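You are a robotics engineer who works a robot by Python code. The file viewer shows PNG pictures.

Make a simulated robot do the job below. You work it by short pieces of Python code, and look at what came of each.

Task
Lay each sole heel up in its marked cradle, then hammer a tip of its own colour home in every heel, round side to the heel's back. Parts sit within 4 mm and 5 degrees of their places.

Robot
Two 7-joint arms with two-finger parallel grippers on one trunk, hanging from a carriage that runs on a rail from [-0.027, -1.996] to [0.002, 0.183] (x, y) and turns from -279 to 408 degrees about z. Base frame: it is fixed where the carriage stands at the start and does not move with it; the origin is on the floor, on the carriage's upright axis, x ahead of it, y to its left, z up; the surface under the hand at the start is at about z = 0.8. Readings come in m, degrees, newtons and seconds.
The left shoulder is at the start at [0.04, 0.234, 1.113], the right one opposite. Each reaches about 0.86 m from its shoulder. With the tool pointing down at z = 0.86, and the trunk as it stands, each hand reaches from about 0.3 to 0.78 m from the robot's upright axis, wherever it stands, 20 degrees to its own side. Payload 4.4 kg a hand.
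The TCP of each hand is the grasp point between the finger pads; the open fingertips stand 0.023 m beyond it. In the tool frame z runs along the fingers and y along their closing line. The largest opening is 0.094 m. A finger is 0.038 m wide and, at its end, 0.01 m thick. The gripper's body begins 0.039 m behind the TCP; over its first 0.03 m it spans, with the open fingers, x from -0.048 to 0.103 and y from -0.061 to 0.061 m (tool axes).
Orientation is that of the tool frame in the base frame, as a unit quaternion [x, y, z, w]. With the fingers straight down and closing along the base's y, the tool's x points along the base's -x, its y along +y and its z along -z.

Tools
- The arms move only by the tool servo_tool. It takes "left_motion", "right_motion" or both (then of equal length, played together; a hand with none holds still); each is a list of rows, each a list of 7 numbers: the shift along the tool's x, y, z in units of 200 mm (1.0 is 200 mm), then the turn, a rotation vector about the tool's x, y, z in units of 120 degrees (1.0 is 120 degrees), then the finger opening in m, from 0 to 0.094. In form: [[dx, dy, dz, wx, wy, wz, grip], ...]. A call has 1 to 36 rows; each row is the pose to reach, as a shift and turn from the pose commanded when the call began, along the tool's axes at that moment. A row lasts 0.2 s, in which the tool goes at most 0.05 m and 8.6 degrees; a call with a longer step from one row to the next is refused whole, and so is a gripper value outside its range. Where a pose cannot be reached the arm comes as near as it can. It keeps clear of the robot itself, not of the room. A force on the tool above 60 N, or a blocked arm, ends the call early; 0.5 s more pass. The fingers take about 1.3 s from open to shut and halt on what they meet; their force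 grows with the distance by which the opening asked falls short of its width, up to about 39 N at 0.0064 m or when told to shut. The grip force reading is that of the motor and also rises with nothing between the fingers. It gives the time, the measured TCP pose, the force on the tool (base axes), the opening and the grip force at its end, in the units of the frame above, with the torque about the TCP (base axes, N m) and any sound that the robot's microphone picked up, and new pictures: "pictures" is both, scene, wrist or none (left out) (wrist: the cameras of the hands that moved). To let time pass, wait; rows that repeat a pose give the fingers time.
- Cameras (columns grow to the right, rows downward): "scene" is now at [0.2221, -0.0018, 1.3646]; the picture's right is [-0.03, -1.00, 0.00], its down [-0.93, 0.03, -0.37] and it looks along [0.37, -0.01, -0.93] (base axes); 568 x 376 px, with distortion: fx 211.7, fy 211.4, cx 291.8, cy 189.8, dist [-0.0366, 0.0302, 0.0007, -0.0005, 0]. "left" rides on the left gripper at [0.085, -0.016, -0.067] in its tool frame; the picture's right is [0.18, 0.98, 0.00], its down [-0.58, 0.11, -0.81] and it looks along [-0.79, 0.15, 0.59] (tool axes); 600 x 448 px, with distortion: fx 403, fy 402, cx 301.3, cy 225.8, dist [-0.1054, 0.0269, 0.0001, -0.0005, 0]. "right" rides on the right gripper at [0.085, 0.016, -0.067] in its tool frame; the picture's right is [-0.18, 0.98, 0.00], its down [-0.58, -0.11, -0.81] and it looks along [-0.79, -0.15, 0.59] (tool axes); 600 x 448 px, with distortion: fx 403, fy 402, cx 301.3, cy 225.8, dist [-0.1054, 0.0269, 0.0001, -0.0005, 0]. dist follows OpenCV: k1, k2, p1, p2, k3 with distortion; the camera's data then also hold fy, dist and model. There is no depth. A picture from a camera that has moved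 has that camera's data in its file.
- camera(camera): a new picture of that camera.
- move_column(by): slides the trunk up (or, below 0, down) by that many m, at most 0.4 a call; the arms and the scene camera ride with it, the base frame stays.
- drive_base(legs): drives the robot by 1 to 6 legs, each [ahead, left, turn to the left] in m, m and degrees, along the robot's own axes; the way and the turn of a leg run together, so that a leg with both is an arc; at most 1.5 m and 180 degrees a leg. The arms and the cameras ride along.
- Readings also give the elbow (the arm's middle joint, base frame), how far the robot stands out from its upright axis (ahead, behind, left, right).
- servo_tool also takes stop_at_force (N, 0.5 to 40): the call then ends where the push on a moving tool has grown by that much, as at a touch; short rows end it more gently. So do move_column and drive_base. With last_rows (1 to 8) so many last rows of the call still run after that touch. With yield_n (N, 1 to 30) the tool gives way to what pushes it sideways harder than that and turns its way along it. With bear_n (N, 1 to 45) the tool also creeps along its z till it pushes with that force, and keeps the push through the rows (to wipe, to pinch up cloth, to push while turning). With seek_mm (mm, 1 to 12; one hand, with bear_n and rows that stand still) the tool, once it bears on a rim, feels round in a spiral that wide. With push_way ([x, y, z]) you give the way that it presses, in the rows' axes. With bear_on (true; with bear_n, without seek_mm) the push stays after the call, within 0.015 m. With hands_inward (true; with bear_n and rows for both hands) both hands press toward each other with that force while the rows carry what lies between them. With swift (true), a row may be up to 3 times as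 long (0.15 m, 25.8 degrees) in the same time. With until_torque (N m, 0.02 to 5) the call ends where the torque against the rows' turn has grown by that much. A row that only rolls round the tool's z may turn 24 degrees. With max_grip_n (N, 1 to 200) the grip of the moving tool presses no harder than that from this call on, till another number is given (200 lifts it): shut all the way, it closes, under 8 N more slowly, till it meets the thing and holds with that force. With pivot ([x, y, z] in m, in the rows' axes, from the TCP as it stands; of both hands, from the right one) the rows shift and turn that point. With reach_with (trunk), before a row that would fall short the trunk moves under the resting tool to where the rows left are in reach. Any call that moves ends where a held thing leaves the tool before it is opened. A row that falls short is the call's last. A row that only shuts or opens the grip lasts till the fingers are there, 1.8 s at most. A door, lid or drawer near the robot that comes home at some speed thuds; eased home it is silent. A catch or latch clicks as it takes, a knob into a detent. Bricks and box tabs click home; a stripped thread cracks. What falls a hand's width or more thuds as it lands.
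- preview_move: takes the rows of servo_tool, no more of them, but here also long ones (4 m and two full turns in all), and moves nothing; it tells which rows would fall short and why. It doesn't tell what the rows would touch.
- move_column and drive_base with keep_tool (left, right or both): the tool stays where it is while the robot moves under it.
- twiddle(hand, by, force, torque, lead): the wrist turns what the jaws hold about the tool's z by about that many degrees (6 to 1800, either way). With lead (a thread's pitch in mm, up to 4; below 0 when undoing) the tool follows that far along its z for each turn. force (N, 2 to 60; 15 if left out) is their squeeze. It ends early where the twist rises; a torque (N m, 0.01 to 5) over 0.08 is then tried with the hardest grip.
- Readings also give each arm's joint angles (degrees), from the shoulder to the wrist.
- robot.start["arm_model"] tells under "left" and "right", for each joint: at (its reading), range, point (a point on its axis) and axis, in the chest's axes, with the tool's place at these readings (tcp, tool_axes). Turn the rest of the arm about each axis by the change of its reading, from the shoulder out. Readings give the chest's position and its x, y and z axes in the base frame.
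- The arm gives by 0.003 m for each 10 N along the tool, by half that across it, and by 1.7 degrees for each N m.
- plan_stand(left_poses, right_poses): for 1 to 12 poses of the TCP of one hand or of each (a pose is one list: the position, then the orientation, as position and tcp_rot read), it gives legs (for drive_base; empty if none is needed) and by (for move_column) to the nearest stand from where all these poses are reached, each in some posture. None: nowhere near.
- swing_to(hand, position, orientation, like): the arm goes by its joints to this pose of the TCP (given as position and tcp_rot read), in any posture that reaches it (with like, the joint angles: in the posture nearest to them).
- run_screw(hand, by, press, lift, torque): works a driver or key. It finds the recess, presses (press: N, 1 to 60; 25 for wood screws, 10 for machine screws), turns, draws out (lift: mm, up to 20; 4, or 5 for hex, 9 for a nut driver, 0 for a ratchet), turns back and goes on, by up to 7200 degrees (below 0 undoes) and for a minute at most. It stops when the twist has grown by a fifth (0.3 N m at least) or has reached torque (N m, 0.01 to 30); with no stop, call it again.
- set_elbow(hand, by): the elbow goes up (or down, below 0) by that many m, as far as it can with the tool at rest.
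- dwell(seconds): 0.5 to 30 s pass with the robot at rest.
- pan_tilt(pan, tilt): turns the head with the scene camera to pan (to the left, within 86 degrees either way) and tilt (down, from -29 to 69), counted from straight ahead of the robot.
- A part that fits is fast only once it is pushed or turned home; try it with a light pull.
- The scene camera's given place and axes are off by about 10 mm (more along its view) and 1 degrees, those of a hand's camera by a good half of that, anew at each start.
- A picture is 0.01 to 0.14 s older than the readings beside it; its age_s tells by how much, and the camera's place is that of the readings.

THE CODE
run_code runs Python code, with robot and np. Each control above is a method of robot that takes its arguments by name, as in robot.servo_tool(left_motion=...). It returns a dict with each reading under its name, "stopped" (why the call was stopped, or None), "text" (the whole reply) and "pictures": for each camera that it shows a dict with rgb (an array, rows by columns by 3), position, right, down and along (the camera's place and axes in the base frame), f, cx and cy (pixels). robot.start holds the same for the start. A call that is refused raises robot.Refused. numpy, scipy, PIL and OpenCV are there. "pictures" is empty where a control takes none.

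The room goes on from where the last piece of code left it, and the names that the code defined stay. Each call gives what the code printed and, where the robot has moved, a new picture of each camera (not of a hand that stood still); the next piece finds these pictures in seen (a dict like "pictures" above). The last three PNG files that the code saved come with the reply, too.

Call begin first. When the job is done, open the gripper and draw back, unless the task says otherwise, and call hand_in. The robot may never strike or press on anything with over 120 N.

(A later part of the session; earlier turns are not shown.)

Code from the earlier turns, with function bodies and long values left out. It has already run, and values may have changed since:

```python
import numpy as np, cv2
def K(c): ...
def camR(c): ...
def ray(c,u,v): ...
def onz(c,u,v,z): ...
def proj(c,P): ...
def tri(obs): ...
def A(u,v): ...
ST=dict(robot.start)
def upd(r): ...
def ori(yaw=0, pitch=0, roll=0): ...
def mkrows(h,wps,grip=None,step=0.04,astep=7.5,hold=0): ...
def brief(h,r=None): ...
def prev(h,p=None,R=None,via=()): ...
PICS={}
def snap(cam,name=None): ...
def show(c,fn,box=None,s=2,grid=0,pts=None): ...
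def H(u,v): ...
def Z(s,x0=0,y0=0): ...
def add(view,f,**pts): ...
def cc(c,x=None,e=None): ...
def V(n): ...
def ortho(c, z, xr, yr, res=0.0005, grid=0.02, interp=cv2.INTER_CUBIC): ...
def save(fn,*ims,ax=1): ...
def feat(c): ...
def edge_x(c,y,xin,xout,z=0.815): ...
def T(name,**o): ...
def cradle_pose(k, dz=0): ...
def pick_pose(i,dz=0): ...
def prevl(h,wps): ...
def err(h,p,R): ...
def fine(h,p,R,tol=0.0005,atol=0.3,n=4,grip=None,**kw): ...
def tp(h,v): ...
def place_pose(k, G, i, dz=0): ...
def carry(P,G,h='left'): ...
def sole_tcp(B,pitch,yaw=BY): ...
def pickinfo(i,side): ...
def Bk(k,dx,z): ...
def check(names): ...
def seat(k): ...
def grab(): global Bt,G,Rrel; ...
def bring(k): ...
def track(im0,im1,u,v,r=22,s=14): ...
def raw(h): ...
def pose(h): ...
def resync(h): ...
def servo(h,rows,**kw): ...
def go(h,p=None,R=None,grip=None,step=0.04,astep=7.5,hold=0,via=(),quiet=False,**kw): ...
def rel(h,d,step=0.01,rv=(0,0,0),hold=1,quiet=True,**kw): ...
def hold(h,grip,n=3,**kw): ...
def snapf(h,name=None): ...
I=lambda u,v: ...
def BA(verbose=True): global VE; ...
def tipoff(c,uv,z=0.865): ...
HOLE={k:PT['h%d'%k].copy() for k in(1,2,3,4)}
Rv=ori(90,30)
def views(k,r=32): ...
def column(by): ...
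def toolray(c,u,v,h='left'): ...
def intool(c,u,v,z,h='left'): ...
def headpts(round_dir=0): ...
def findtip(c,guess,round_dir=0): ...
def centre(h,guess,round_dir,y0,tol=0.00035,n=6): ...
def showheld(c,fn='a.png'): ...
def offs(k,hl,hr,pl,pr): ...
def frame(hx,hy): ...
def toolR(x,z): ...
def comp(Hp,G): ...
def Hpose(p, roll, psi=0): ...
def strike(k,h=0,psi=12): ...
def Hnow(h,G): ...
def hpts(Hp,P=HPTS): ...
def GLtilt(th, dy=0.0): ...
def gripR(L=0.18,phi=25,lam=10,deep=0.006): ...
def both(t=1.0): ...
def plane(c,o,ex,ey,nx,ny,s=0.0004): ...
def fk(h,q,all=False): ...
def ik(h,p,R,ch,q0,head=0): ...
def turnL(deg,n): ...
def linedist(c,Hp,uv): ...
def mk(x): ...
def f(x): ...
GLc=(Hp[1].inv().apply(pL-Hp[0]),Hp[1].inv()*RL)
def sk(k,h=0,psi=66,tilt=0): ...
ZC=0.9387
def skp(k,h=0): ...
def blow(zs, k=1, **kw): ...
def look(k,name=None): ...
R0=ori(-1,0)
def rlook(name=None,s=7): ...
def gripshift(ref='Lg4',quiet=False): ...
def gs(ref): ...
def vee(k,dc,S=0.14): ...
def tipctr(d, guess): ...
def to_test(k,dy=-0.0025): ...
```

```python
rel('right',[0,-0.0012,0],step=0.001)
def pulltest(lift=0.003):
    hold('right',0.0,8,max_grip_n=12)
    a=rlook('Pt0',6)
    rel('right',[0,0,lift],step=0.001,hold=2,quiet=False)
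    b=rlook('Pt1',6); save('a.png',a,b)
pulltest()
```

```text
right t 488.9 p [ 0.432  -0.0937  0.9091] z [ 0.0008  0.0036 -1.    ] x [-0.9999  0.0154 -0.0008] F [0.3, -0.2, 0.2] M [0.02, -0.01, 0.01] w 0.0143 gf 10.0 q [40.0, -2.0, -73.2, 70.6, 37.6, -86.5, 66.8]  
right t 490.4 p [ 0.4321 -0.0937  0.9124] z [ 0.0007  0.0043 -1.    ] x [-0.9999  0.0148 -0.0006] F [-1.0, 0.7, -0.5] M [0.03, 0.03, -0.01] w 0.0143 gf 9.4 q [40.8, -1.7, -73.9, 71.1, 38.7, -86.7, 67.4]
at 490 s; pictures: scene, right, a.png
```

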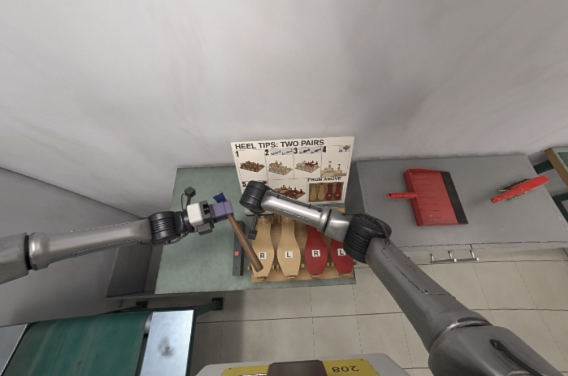

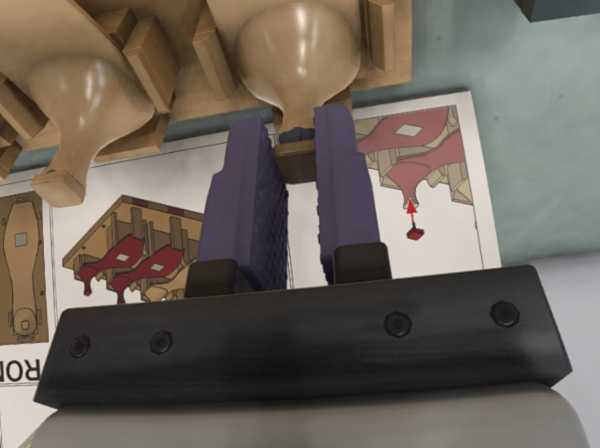

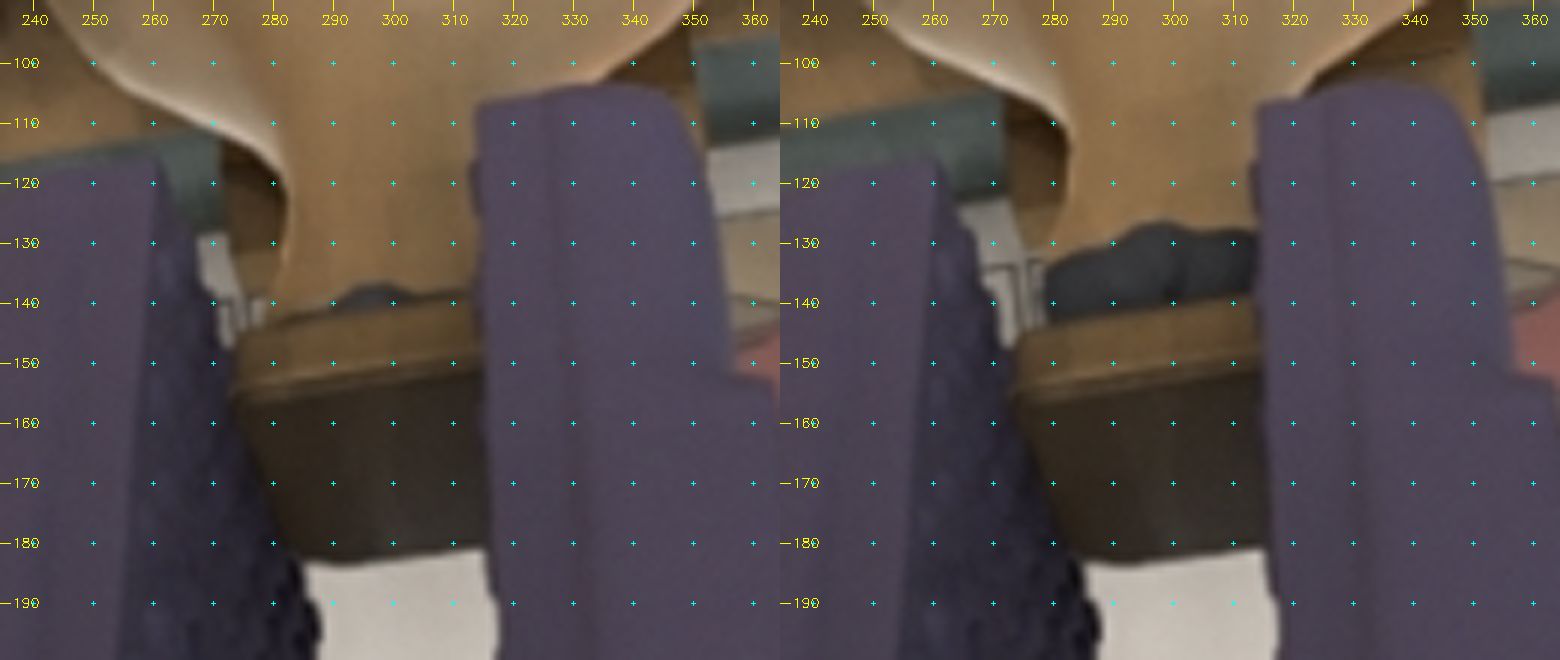

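```python
def untest(lift=0.0033):
    rel('right',[0,0,-lift],step=0.001,hold=1,stop_at_force=5,quiet=False)
    hold('right',0.034,5); a=rlook('Pt2',6)
    rel('right',[0,0,0.05],step=0.02,hold=0); return a
def observe(k):
    y=pose('right')[0][1]; yo=HOLE[k][1]-0.20
    go('right',[0.415,yo,0.95],Rv,0.09,via=[([0.43,y-0.05,0.98],ori(15,0)),([0.42,yo+0.04,0.98],ori(60,15))],hold=1)
a=untest(); observe(1)
ims=[cv2.resize(show(PICS[n],None,None,1),(600,448)) for n in ['L1','R1','P1','P2','P3','P4']]
save('b.png',np.concatenate(ims[:3],1),np.concatenate(ims[3:],1),ax=0); save('a.png',a)
```

```text
right t 491.6 p [ 0.4323 -0.0937  0.9094] z [ 0.0003  0.0046 -1.    ] x [-0.9999  0.0147 -0.0003] F [-2.9, 1.0, 2.2] M [0.02, 0.05, -0.01] w 0.0143 gf 9.6 q [40.7, -1.8, -73.9, 70.8, 38.6, -86.4, 67.3]  
right t 493.6 p [ 0.4324 -0.0939  0.9096] z [-0.0003  0.0048 -1.    ] x [-0.9999  0.0146  0.0004] F [0.3, 0.7, -0.3] M [-0.01, 0.02, 0.01] w 0.0342 gf 0.1 q [40.6, -1.8, -73.9, 70.7, 38.6, -86.3, 67.2]  
right t 498.2 p [ 0.4157 -0.291   0.9502] z [ 0.0006  0.5005 -0.8657] x [-0.0003 -0.8657 -0.5005] F [-0.3, 0.2, -0.9] M [0.01, 0.02, 0.0] w 0.0904 gf 0.0 q [46.2, 40.3, -82.8, 102.6, 68.5, -50.2, -32.7]
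at 498 s; pictures: scene, right, b.png, a.png
```

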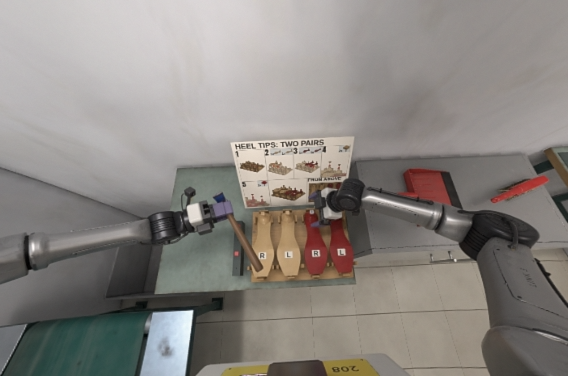

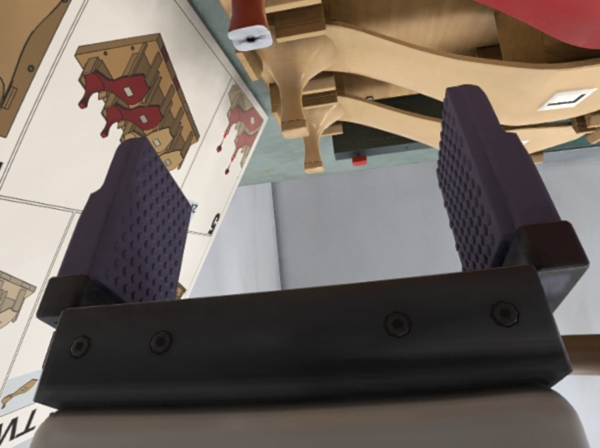

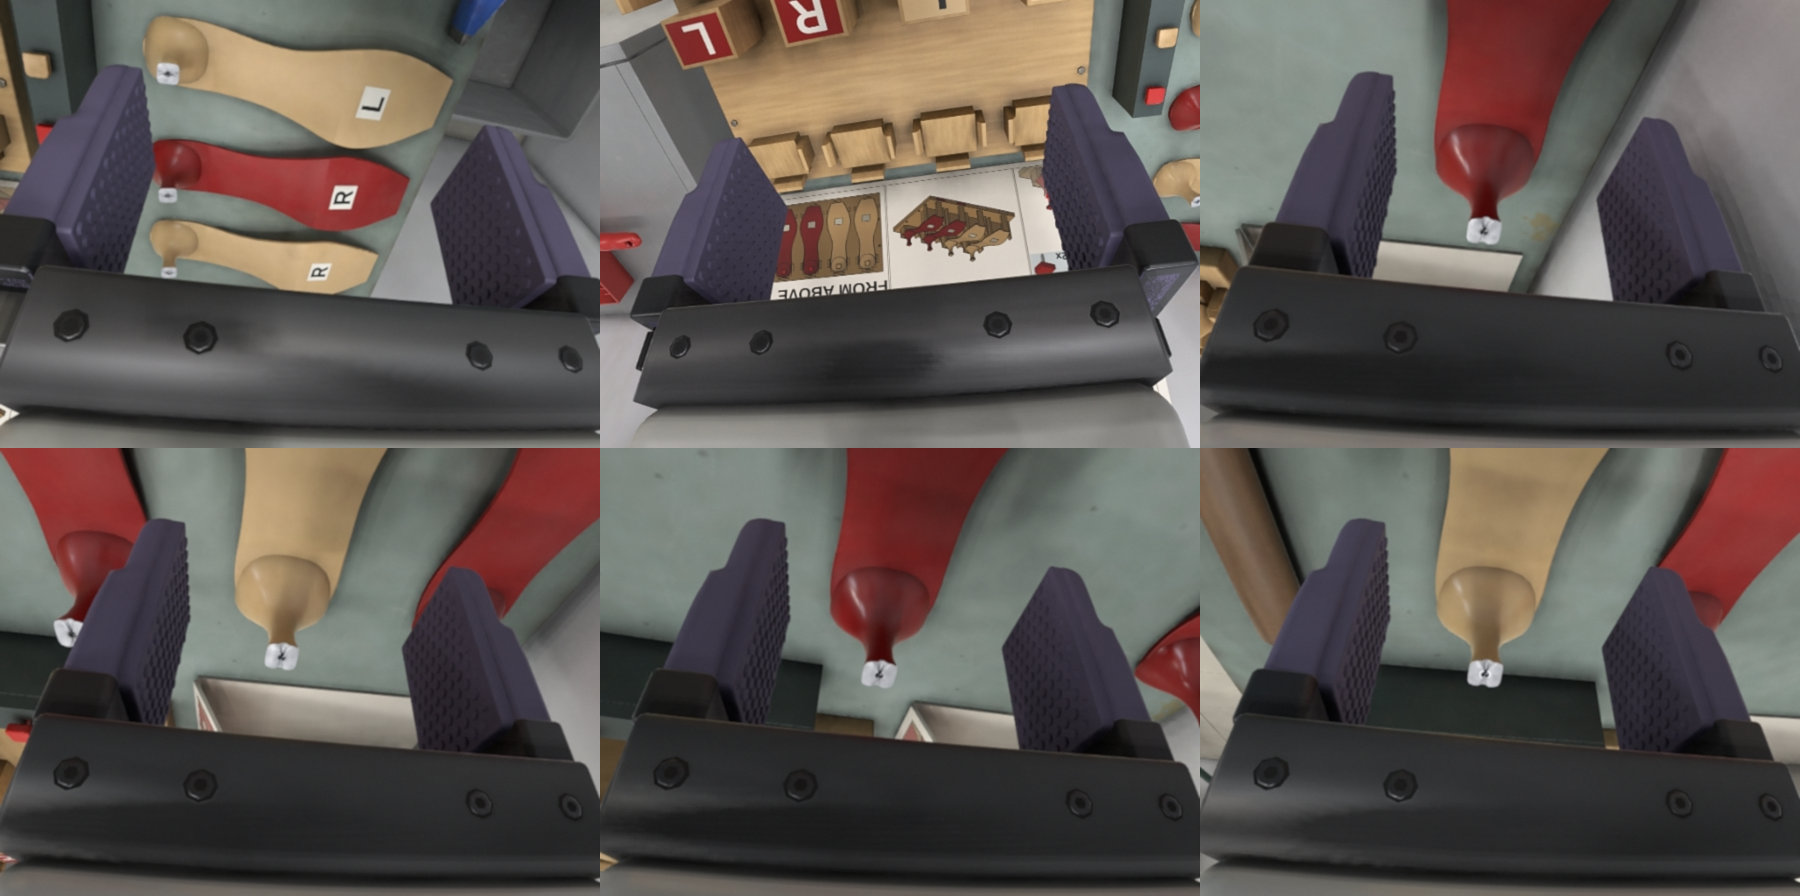

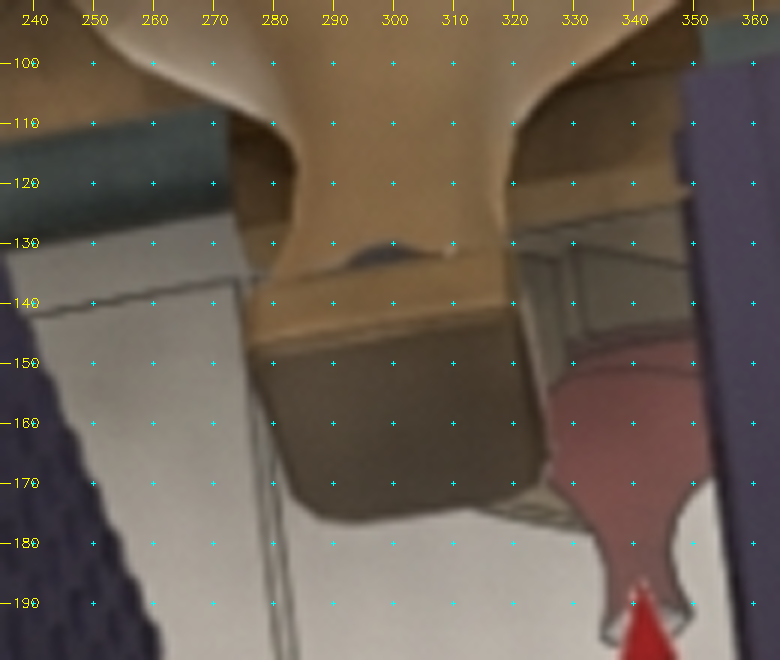

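```python
OFF=0.005
def skp(k,h=0):
    p,R=comp(sk(k,0),GLc); z=R.apply([0,0,1]); z[2]=0; p=p+OFF*z/np.linalg.norm(z); p[2]=ZC+h; return p,R
go('left',*skp(1,0.008),via=[skp(1,0.10)],step=0.03,hold=1)
r=rel('left',[0,0,-0.014],step=0.002,hold=0,stop_at_force=4,quiet=False)
c=snapf('left','Lc1'); d=snapf('right'); save('a.png',show(d,None,(260,110,460,300),3.54,20)[:672],show(c,None,None,1.5))
```

```text
left t 500.4 p [ 0.3973 -0.1034  0.946 ] z [ 0.301  -0.9261 -0.2273] x [ 0.9498  0.3125 -0.0157] F [-0.1, 0.5, -4.4] M [-0.02, 0.09, -0.01] w 0.0215 gf 39.2 q [52.5, 42.3, -112.5, 96.0, -124.6, -26.2, 85.0]  
left t 502.3 p [ 0.3961 -0.1043  0.9375] z [ 0.301  -0.9261 -0.2273] x [ 0.9498  0.3125 -0.0157] F [0.1, 0.6, -2.2] M [-0.02, 0.06, 0.0] w 0.0215 gf 38.9 q [51.8, 41.7, -112.5, 95.0, -124.6, -26.6, 84.6] STOP stopped in row 7 (left hand): the force on the tool changed by as much as was asked; the commanded pose now lies on the row's line, as far along as the tool got
at 502 s; pictures: scene, left, a.png
```

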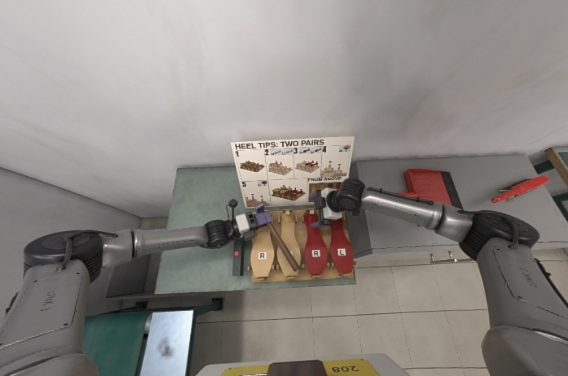

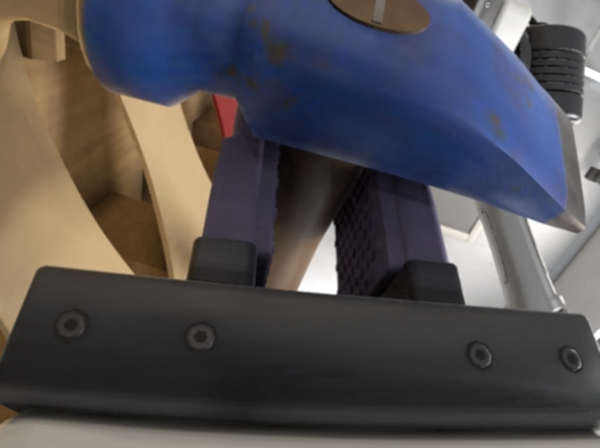

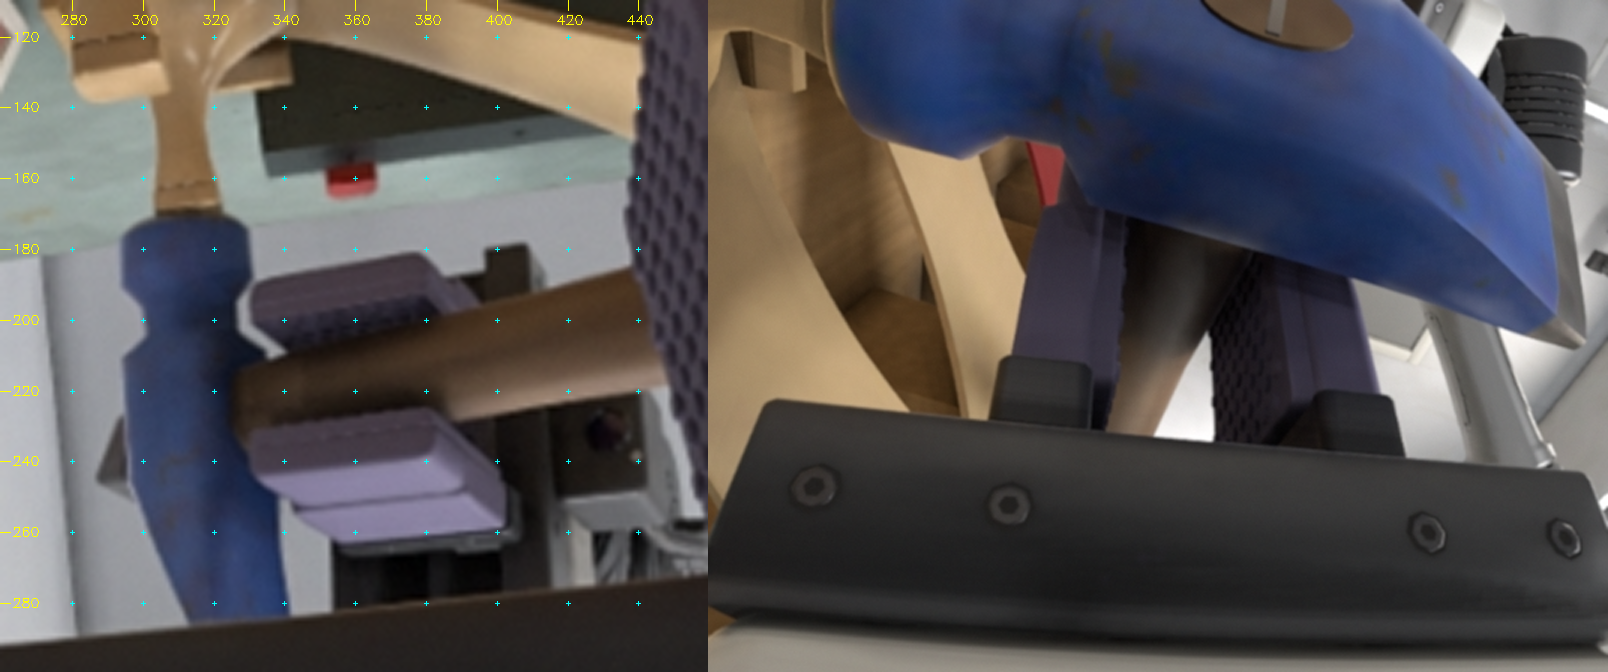

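```python
ZC=0.9380
def blow(zs,k=1,**kw):
    p,R=pose('left'); rows=[[*(R.inv().apply(skp(k,z)[0]-p)/0.2),0,0,0,0.0] for z in zs]
    r=servo('left',rows,swift=True,**kw)
    x=[l for l in r['text'].split('\n') if not l.startswith(('left_','right','time','trunk','robot x','stands','chest','head pan','left joints'))]
    if x or r['stopped']: print(x,r['stopped']); brief('left')
    return r
def vee(k,dc,S=0.14,tail=None):
    global OFF
    go('left',*skp(k,S-dc),step=0.03,hold=0,quiet=True); snapf('left','prev'); t0=ST['time']
    r=blow([-dc]+(tail or [])+[S-dc-0.02,S-dc,S-dc],k); s=gs('prev'); OFF+=float(s[0,1])/5100
    print('dc',dc,'dur',round(ST['time']-t0,1),'w',r['left_grip_width'],'shift',np.round(s.astype(float),1).tolist(),'OFF',round(OFF,4)); return r,s
tot=0
for i in range(6):
    r,s=vee(1,0.026); tot+=s[:,1].mean()
    if r['stopped'] or abs(tot)>35: break
save('a.png',look(1))
```

```text
dc 0.026 dur 1.3 w 0.0217 shift [[-1.0, 9.1], [3.0, 9.7]] OFF 0.0068
dc 0.026 dur 1.2 w 0.0217 shift [[4.1, 4.2], [3.7, 8.1]] OFF 0.0076
dc 0.026 dur 1.2 w 0.0217 shift [[-0.1, 4.7], [0.4, 3.5]] OFF 0.0085
dc 0.026 dur 1.4 w 0.0219 shift [[-5.1, 3.3], [-1.9, 2.2]] OFF 0.0092
dc 0.026 dur 1.3 w 0.0219 shift [[-0.4, -5.9], [0.3, -5.4]] OFF 0.008
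dc 0.026 dur 1.5 w 0.0219 shift [[6.9, 7.7], [7.1, 7.2]] OFF 0.0095
at 514 s; pictures: scene, left, a.png
```

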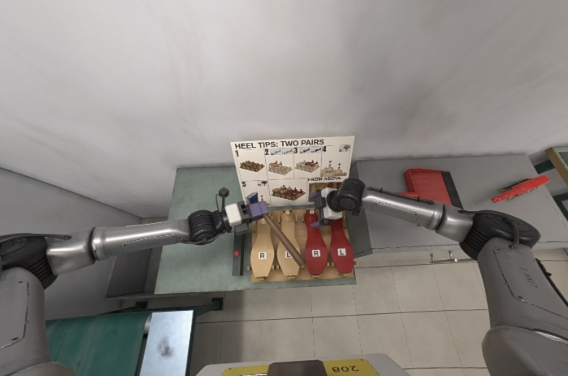

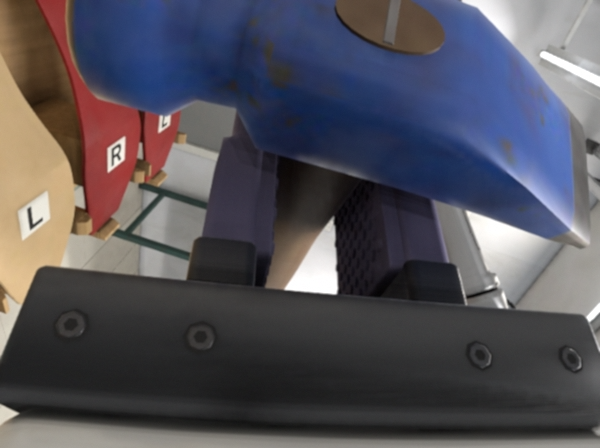

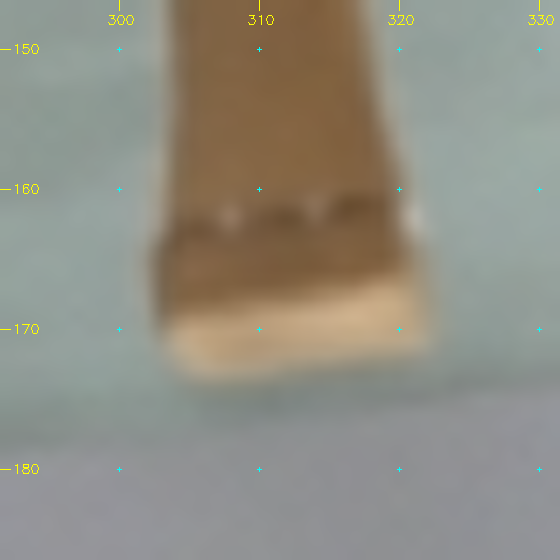

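```python
def to_test(k,dy=-0.0033):
    p,R=pose('left'); go('left',skp(1,0.12)[0]+[0,{1:0.15,2:0.08}.get(k,0.02),0.0],R,step=0.04,quiet=True)
    y=HOLE[k][1]+dy; x=HOLE[k][0]
    go('right',[x,y,0.935],R0,0.034,via=[([0.42,pose('right')[0][1]+0.04,0.985],ori(60,15)),([0.43,y-0.03,0.975],ori(10,0))],hold=0,quiet=True)
    go('right',[x,y,0.9092],R0,0.034,step=0.01,hold=1)
to_test(1)
d=snapf('right'); e,q=tipctr(d,None); print(e,q)
save('a.png',rlook())
```

```text
right t 520.9 p [ 0.4329 -0.0941  0.9092] z [-0.     -0.0005 -1.    ] x [-0.9998  0.0186 -0.    ] F [0.0, 0.1, 0.6] M [0.0, -0.02, 0.01] w 0.035 gf 0.2 q [40.6, -2.0, -73.7, 70.8, 38.1, -87.1, 67.9]  
[ 6 -2] 0.9731098413467407
at 521 s; pictures: scene, right, left, a.png
```

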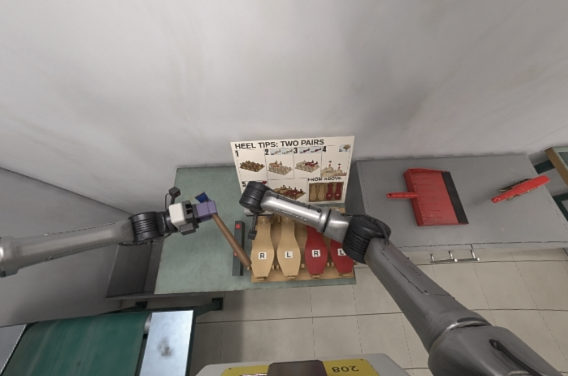

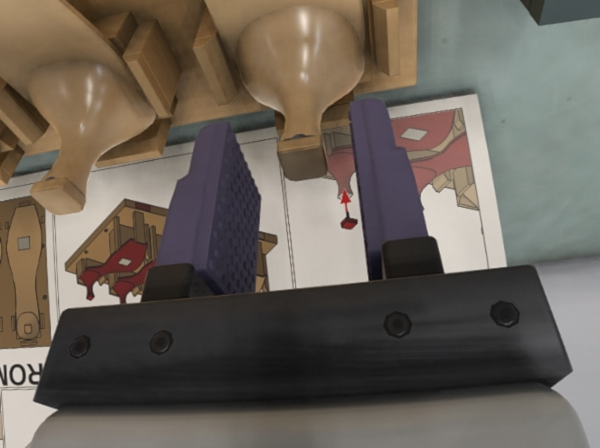

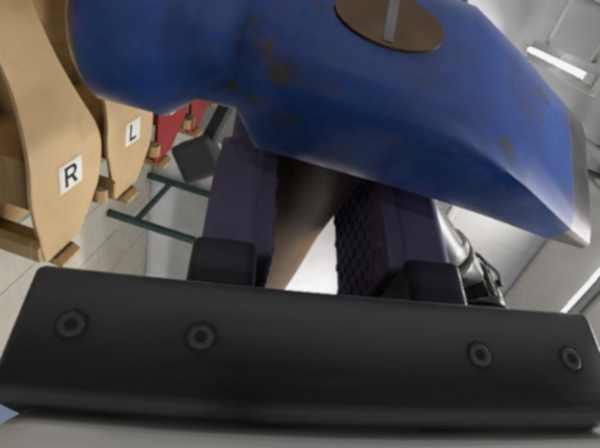

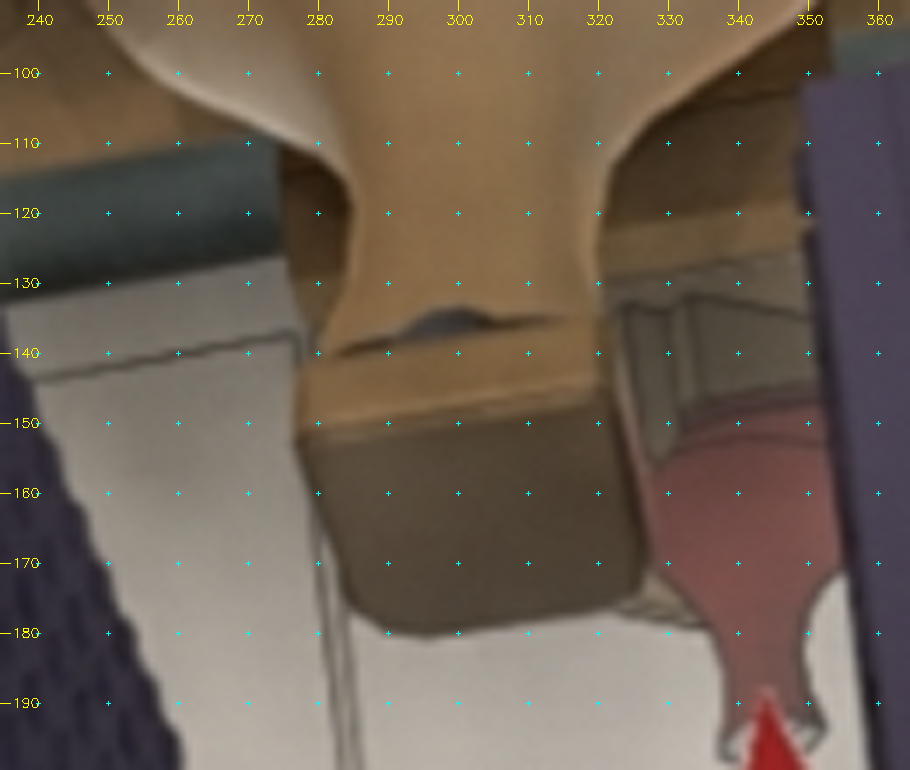

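```python
def rcentre():
    for i in range(3):
        e,q=tipctr(snapf('right'),None); err=(e[0]-3.5)/3100; print(e,round(q,2))
        if abs(err)<0.0004 or q<0.7: break
        rel('right',[0,err*0.9,0],step=0.001)
rcentre(); pulltest()
```

```text
[ 6 -2] 0.97
[ 4 -3] 0.97
right t 525.2 p [ 0.4329 -0.0933  0.9092] z [-0.0007 -0.001  -1.    ] x [-0.9998  0.0201  0.0007] F [0.3, 0.5, -0.1] M [0.01, -0.01, -0.02] w 0.0142 gf 10.3 q [40.6, -2.1, -73.6, 70.6, 38.1, -87.0, 67.8]  
right t 526.5 p [ 0.4329 -0.0935  0.912 ] z [-0.0009 -0.0011 -1.    ] x [-0.9998  0.0209  0.0008] F [-1.2, 0.1, -1.6] M [0.02, 0.04, 0.02] w 0.0142 gf 9.9 q [40.7, -2.1, -73.4, 70.9, 38.3, -87.4, 67.7]
at 527 s; pictures: scene, right, a.png
```

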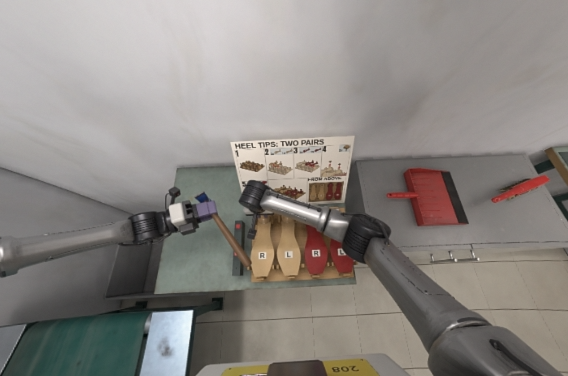

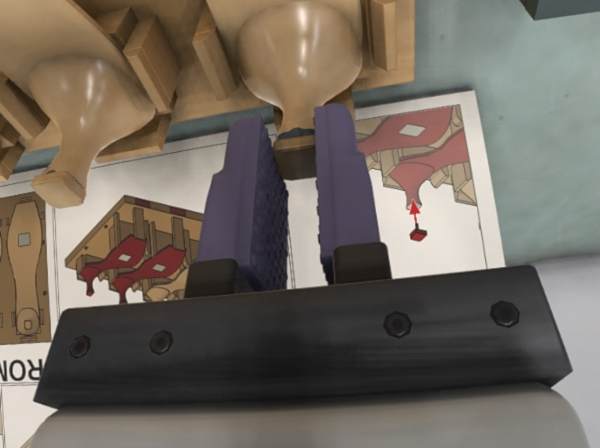

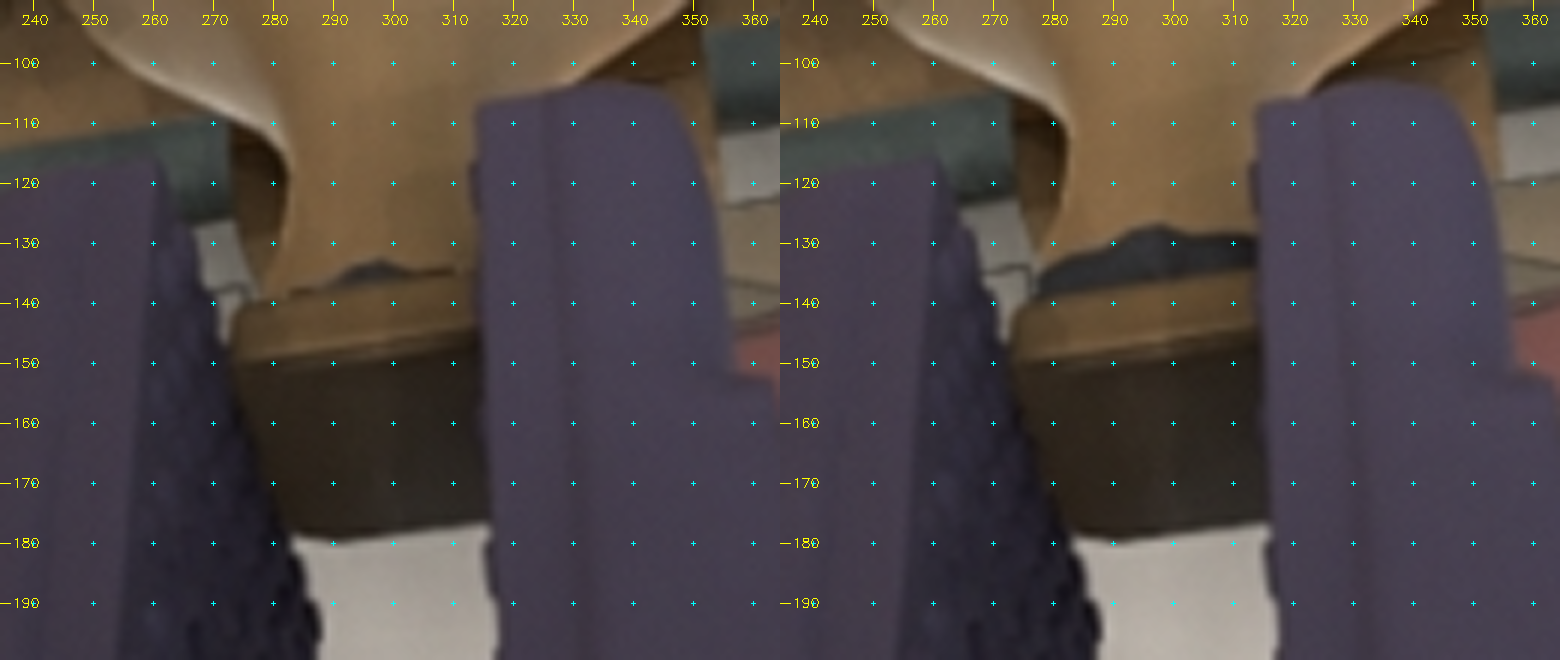

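```python
a=untest(0.003); observe(1)
go('left',*skp(1,0.008),via=[skp(1,0.10)],step=0.03,hold=1)
r=rel('left',[0,0,-0.014],step=0.002,hold=0,stop_at_force=4,quiet=False)
c=snapf('left','Lc2'); d=snapf('right'); save('a.png',show(d,None,(260,110,460,300),3.54,20)[:672],show(c,None,None,1.5))
```

```text
right t 527.7 p [ 0.433  -0.0936  0.9093] z [-0.001 -0.001 -1.   ] x [-0.9998  0.0216  0.001 ] F [-1.7, 1.5, 1.4] M [0.04, 0.07, 0.01] w 0.0142 gf 10.3 q [40.7, -2.0, -73.4, 70.9, 38.4, -87.3, 67.7]  
right t 529.5 p [ 0.4331 -0.0939  0.9094] z [-0.     -0.0008 -1.    ] x [-0.9998  0.0217  0.    ] F [-0.1, -0.4, 0.1] M [0.0, -0.01, 0.03] w 0.0343 gf 0.0 q [40.6, -1.8, -73.6, 71.0, 37.9, -87.0, 67.8]  
right t 534.2 p [ 0.4154 -0.2913  0.9504] z [ 0.0016  0.4996 -0.8663] x [-0.0005 -0.8663 -0.4996] F [0.0, -0.3, -0.7] M [-0.01, 0.03, 0.0] w 0.0903 gf 0.0 q [45.5, 40.3, -81.9, 102.7, 68.4, -50.8, -33.1]  
left t 536.8 p [ 0.3988 -0.1084  0.9465] z [ 0.3004 -0.9263 -0.2275] x [ 0.9499  0.3122 -0.0171] F [0.0, 0.8, -4.5] M [-0.05, 0.12, 0.01] w 0.0219 gf 39.0 q [54.0, 41.3, -114.0, 96.7, -120.5, -26.0, 82.2]  
left t 539.0 p [ 0.4006 -0.1108  0.9375] z [ 0.3004 -0.9263 -0.2275] x [ 0.9499  0.3122 -0.0171] F [0.5, 0.2, -2.7] M [-0.06, 0.07, 0.01] w 0.0219 gf 39.3 q [53.4, 40.2, -114.6, 94.5, -121.1, -27.4, 82.7] STOP stopped in row 8 (left hand): the force on the tool changed by as much as was asked; the commanded pose now lies on the row's line, as far along as the tool got
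at 539 s; pictures: scene, right, left, a.png
```

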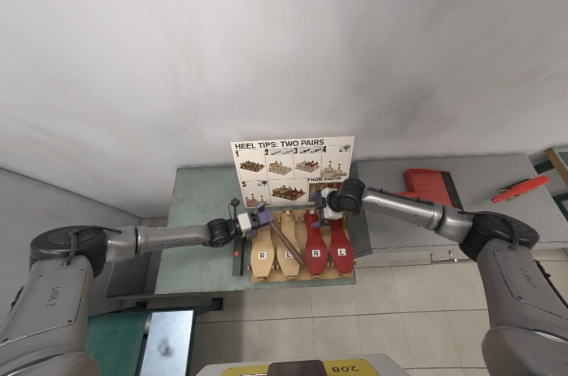

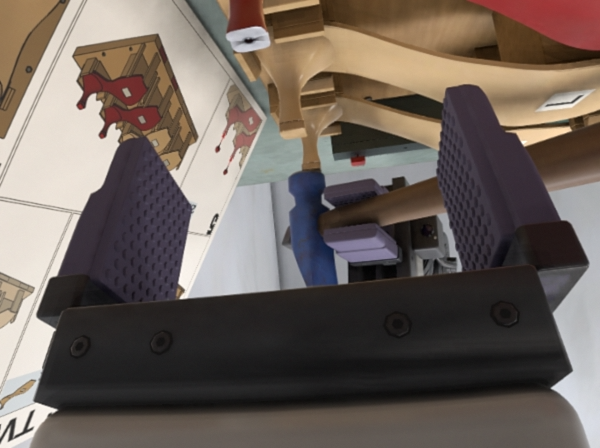

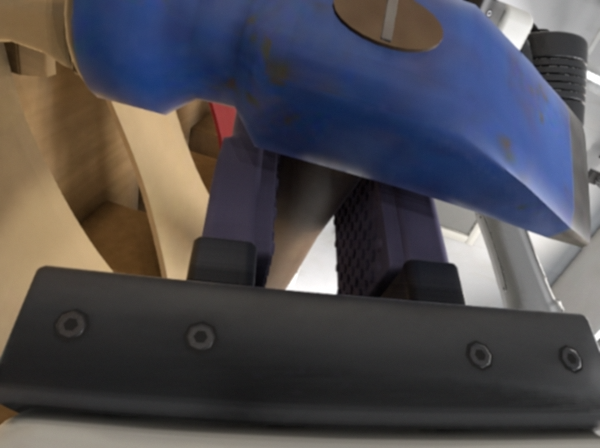

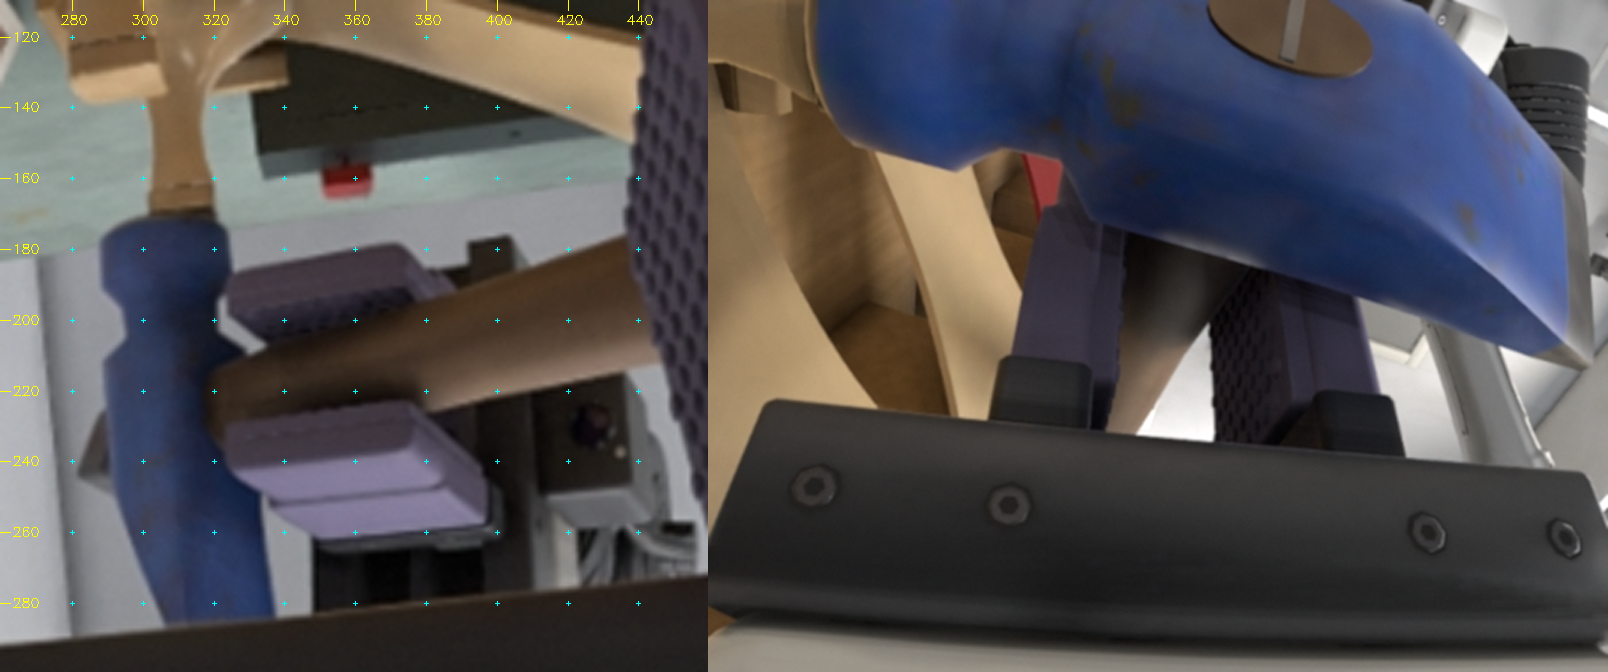

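```python
XO=-0.0015
def skp(k,h=0):
    p,R=comp(sk(k,0),GLc); z=R.apply([0,0,1]); z[2]=0; p=p+OFF*z/np.linalg.norm(z)+[XO,0,0]; p[2]=ZC+h; return p,R
go('left',*skp(1,0.12),step=0.03,hold=1); snapf('left','prev')
r=blow([-0.014,-0.009,-0.009,-0.009],1); brief('left'); print(r['left_position'])
d=snapf('right'); c=snapf('left')
save('a.png',show(d,None,(260,110,460,300),3.54,20)[:672],show(c,None,None,1.5))
r=both(0.5)
resync('left'); go('left',*skp(1,0.05),step=0.03,hold=1); print(gs('prev'))
```

```text
left t 540.7 p [ 0.3954 -0.108   1.0571] z [ 0.3    -0.9265 -0.2271] x [ 0.95    0.3119 -0.0174] F [0.4, -1.2, -4.1] M [-0.02, 0.11, -0.02] w 0.0219 gf 39.0 q [57.3, 51.3, -104.5, 115.5, -110.2, -11.8, 73.6]  
left t 541.6 p [ 0.3947 -0.1109  0.9344] z [ 0.3    -0.9265 -0.2271] x [ 0.95    0.3119 -0.0174] F [-0.5, -1.2, 5.6] M [0.05, -0.27, -0.04] w 0.0222 gf 39.5 q [53.2, 40.0, -115.4, 94.5, -120.0, -28.5, 80.4]  
[0.3947, -0.1109, 0.9344]
L [ 0.3946 -0.1107  0.9345] F[1.1, -0.7, 4.3] M[0.1, -0.26, -0.05] Mt[0.01 0.01 0.28] w0.0222 | R [ 0.4166 -0.2922  0.9512] F[-0.4, 0.1, 0.2] M[0.04, 0.01, -0.01] Mt[-0.   -0.04  0.01] w0.0903 | 
left t 543.1 p [ 0.3969 -0.108   0.9863] z [ 0.2985 -0.9265 -0.2291] x [ 0.9497  0.3121 -0.025 ] F [0.2, 0.1, -4.8] M [-0.03, 0.1, -0.01] w 0.0219 gf 38.9 q [57.2, 44.8, -113.7, 103.6, -116.6, -22.4, 80.0]  
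[[ 2.3017 10.5688]
 [ 3.5434 11.0732]]
at 543 s; pictures: scene, left, a.png
```

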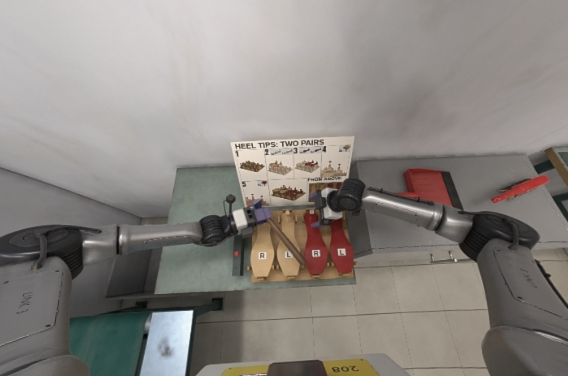

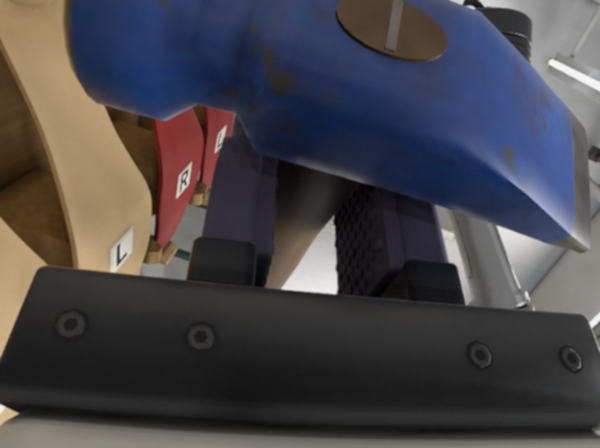

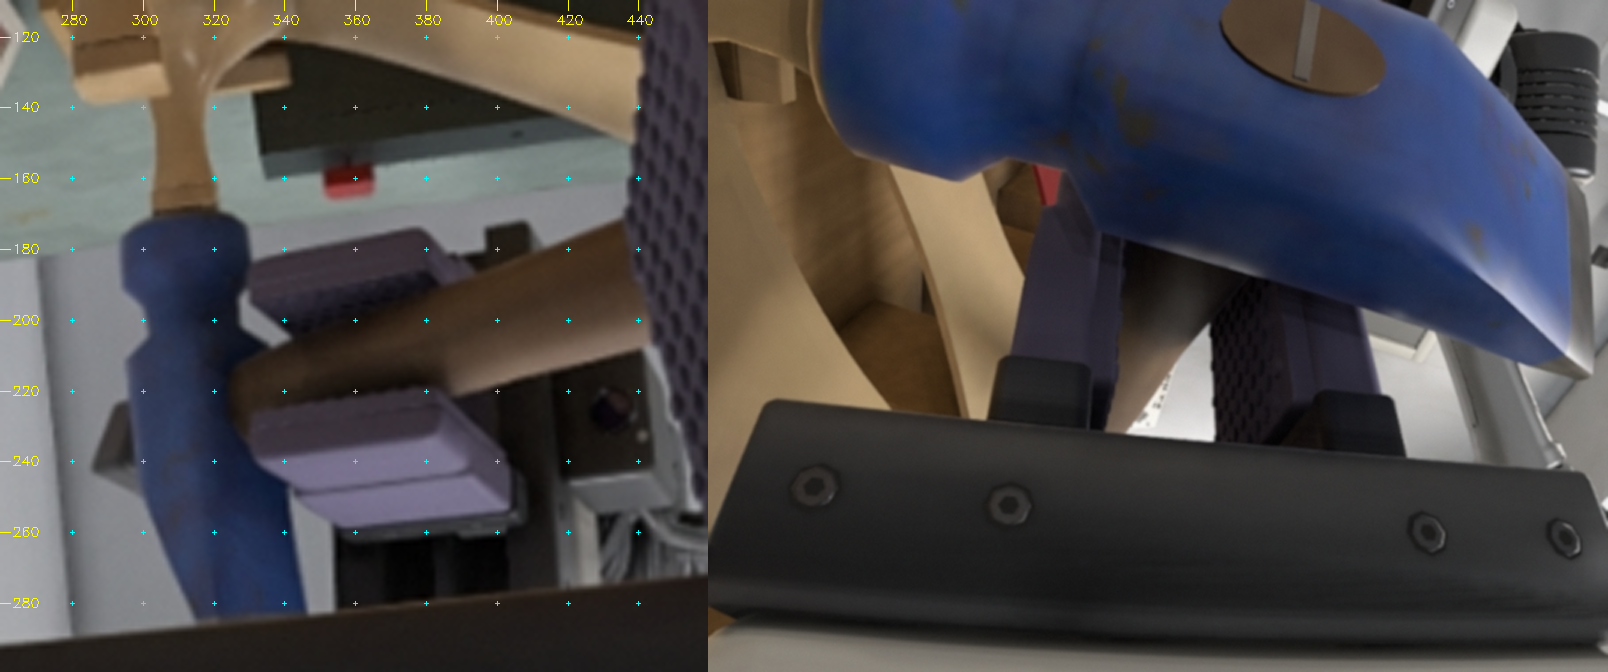

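```python
resync('left'); go('left',*skp(1,0.03),step=0.02,hold=1)
prev('right',[0.30,-0.43,0.96],ori(92,30))
go('right',[0.30,-0.43,0.96],ori(92,30),0.094,via=[([0.40,-0.42,0.98],ori(92,30))],hold=1)
d=snapf('right','Gs5'); c=snapf('left','Lg5'); s=snap('scene','Sc5')
save('a.png',show(d,None,(170,110,470,300),5,20))
save('b.png',show(s,None,(200,170,380,290),7,20))
```

```text
left t 543.9 p [ 0.3971 -0.1073  0.9672] z [ 0.3005 -0.9266 -0.2261] x [ 0.9496  0.3128 -0.0196] F [0.3, -0.3, -4.3] M [-0.05, 0.08, -0.01] w 0.0219 gf 38.7 q [55.2, 43.5, -113.3, 100.4, -119.5, -24.2, 81.5]  
every row is in reach
right t 545.8 p [ 0.2993 -0.4308  0.9592] z [-0.018   0.4997 -0.866 ] x [ 0.0292 -0.8655 -0.5   ] F [0.2, 0.5, 0.5] M [0.0, 0.0, -0.02] w 0.094 gf 0.1 q [35.2, 66.4, -81.8, 120.3, 70.3, -42.0, -44.0]
at 546 s; pictures: scene, right, left, a.png, b.png
```

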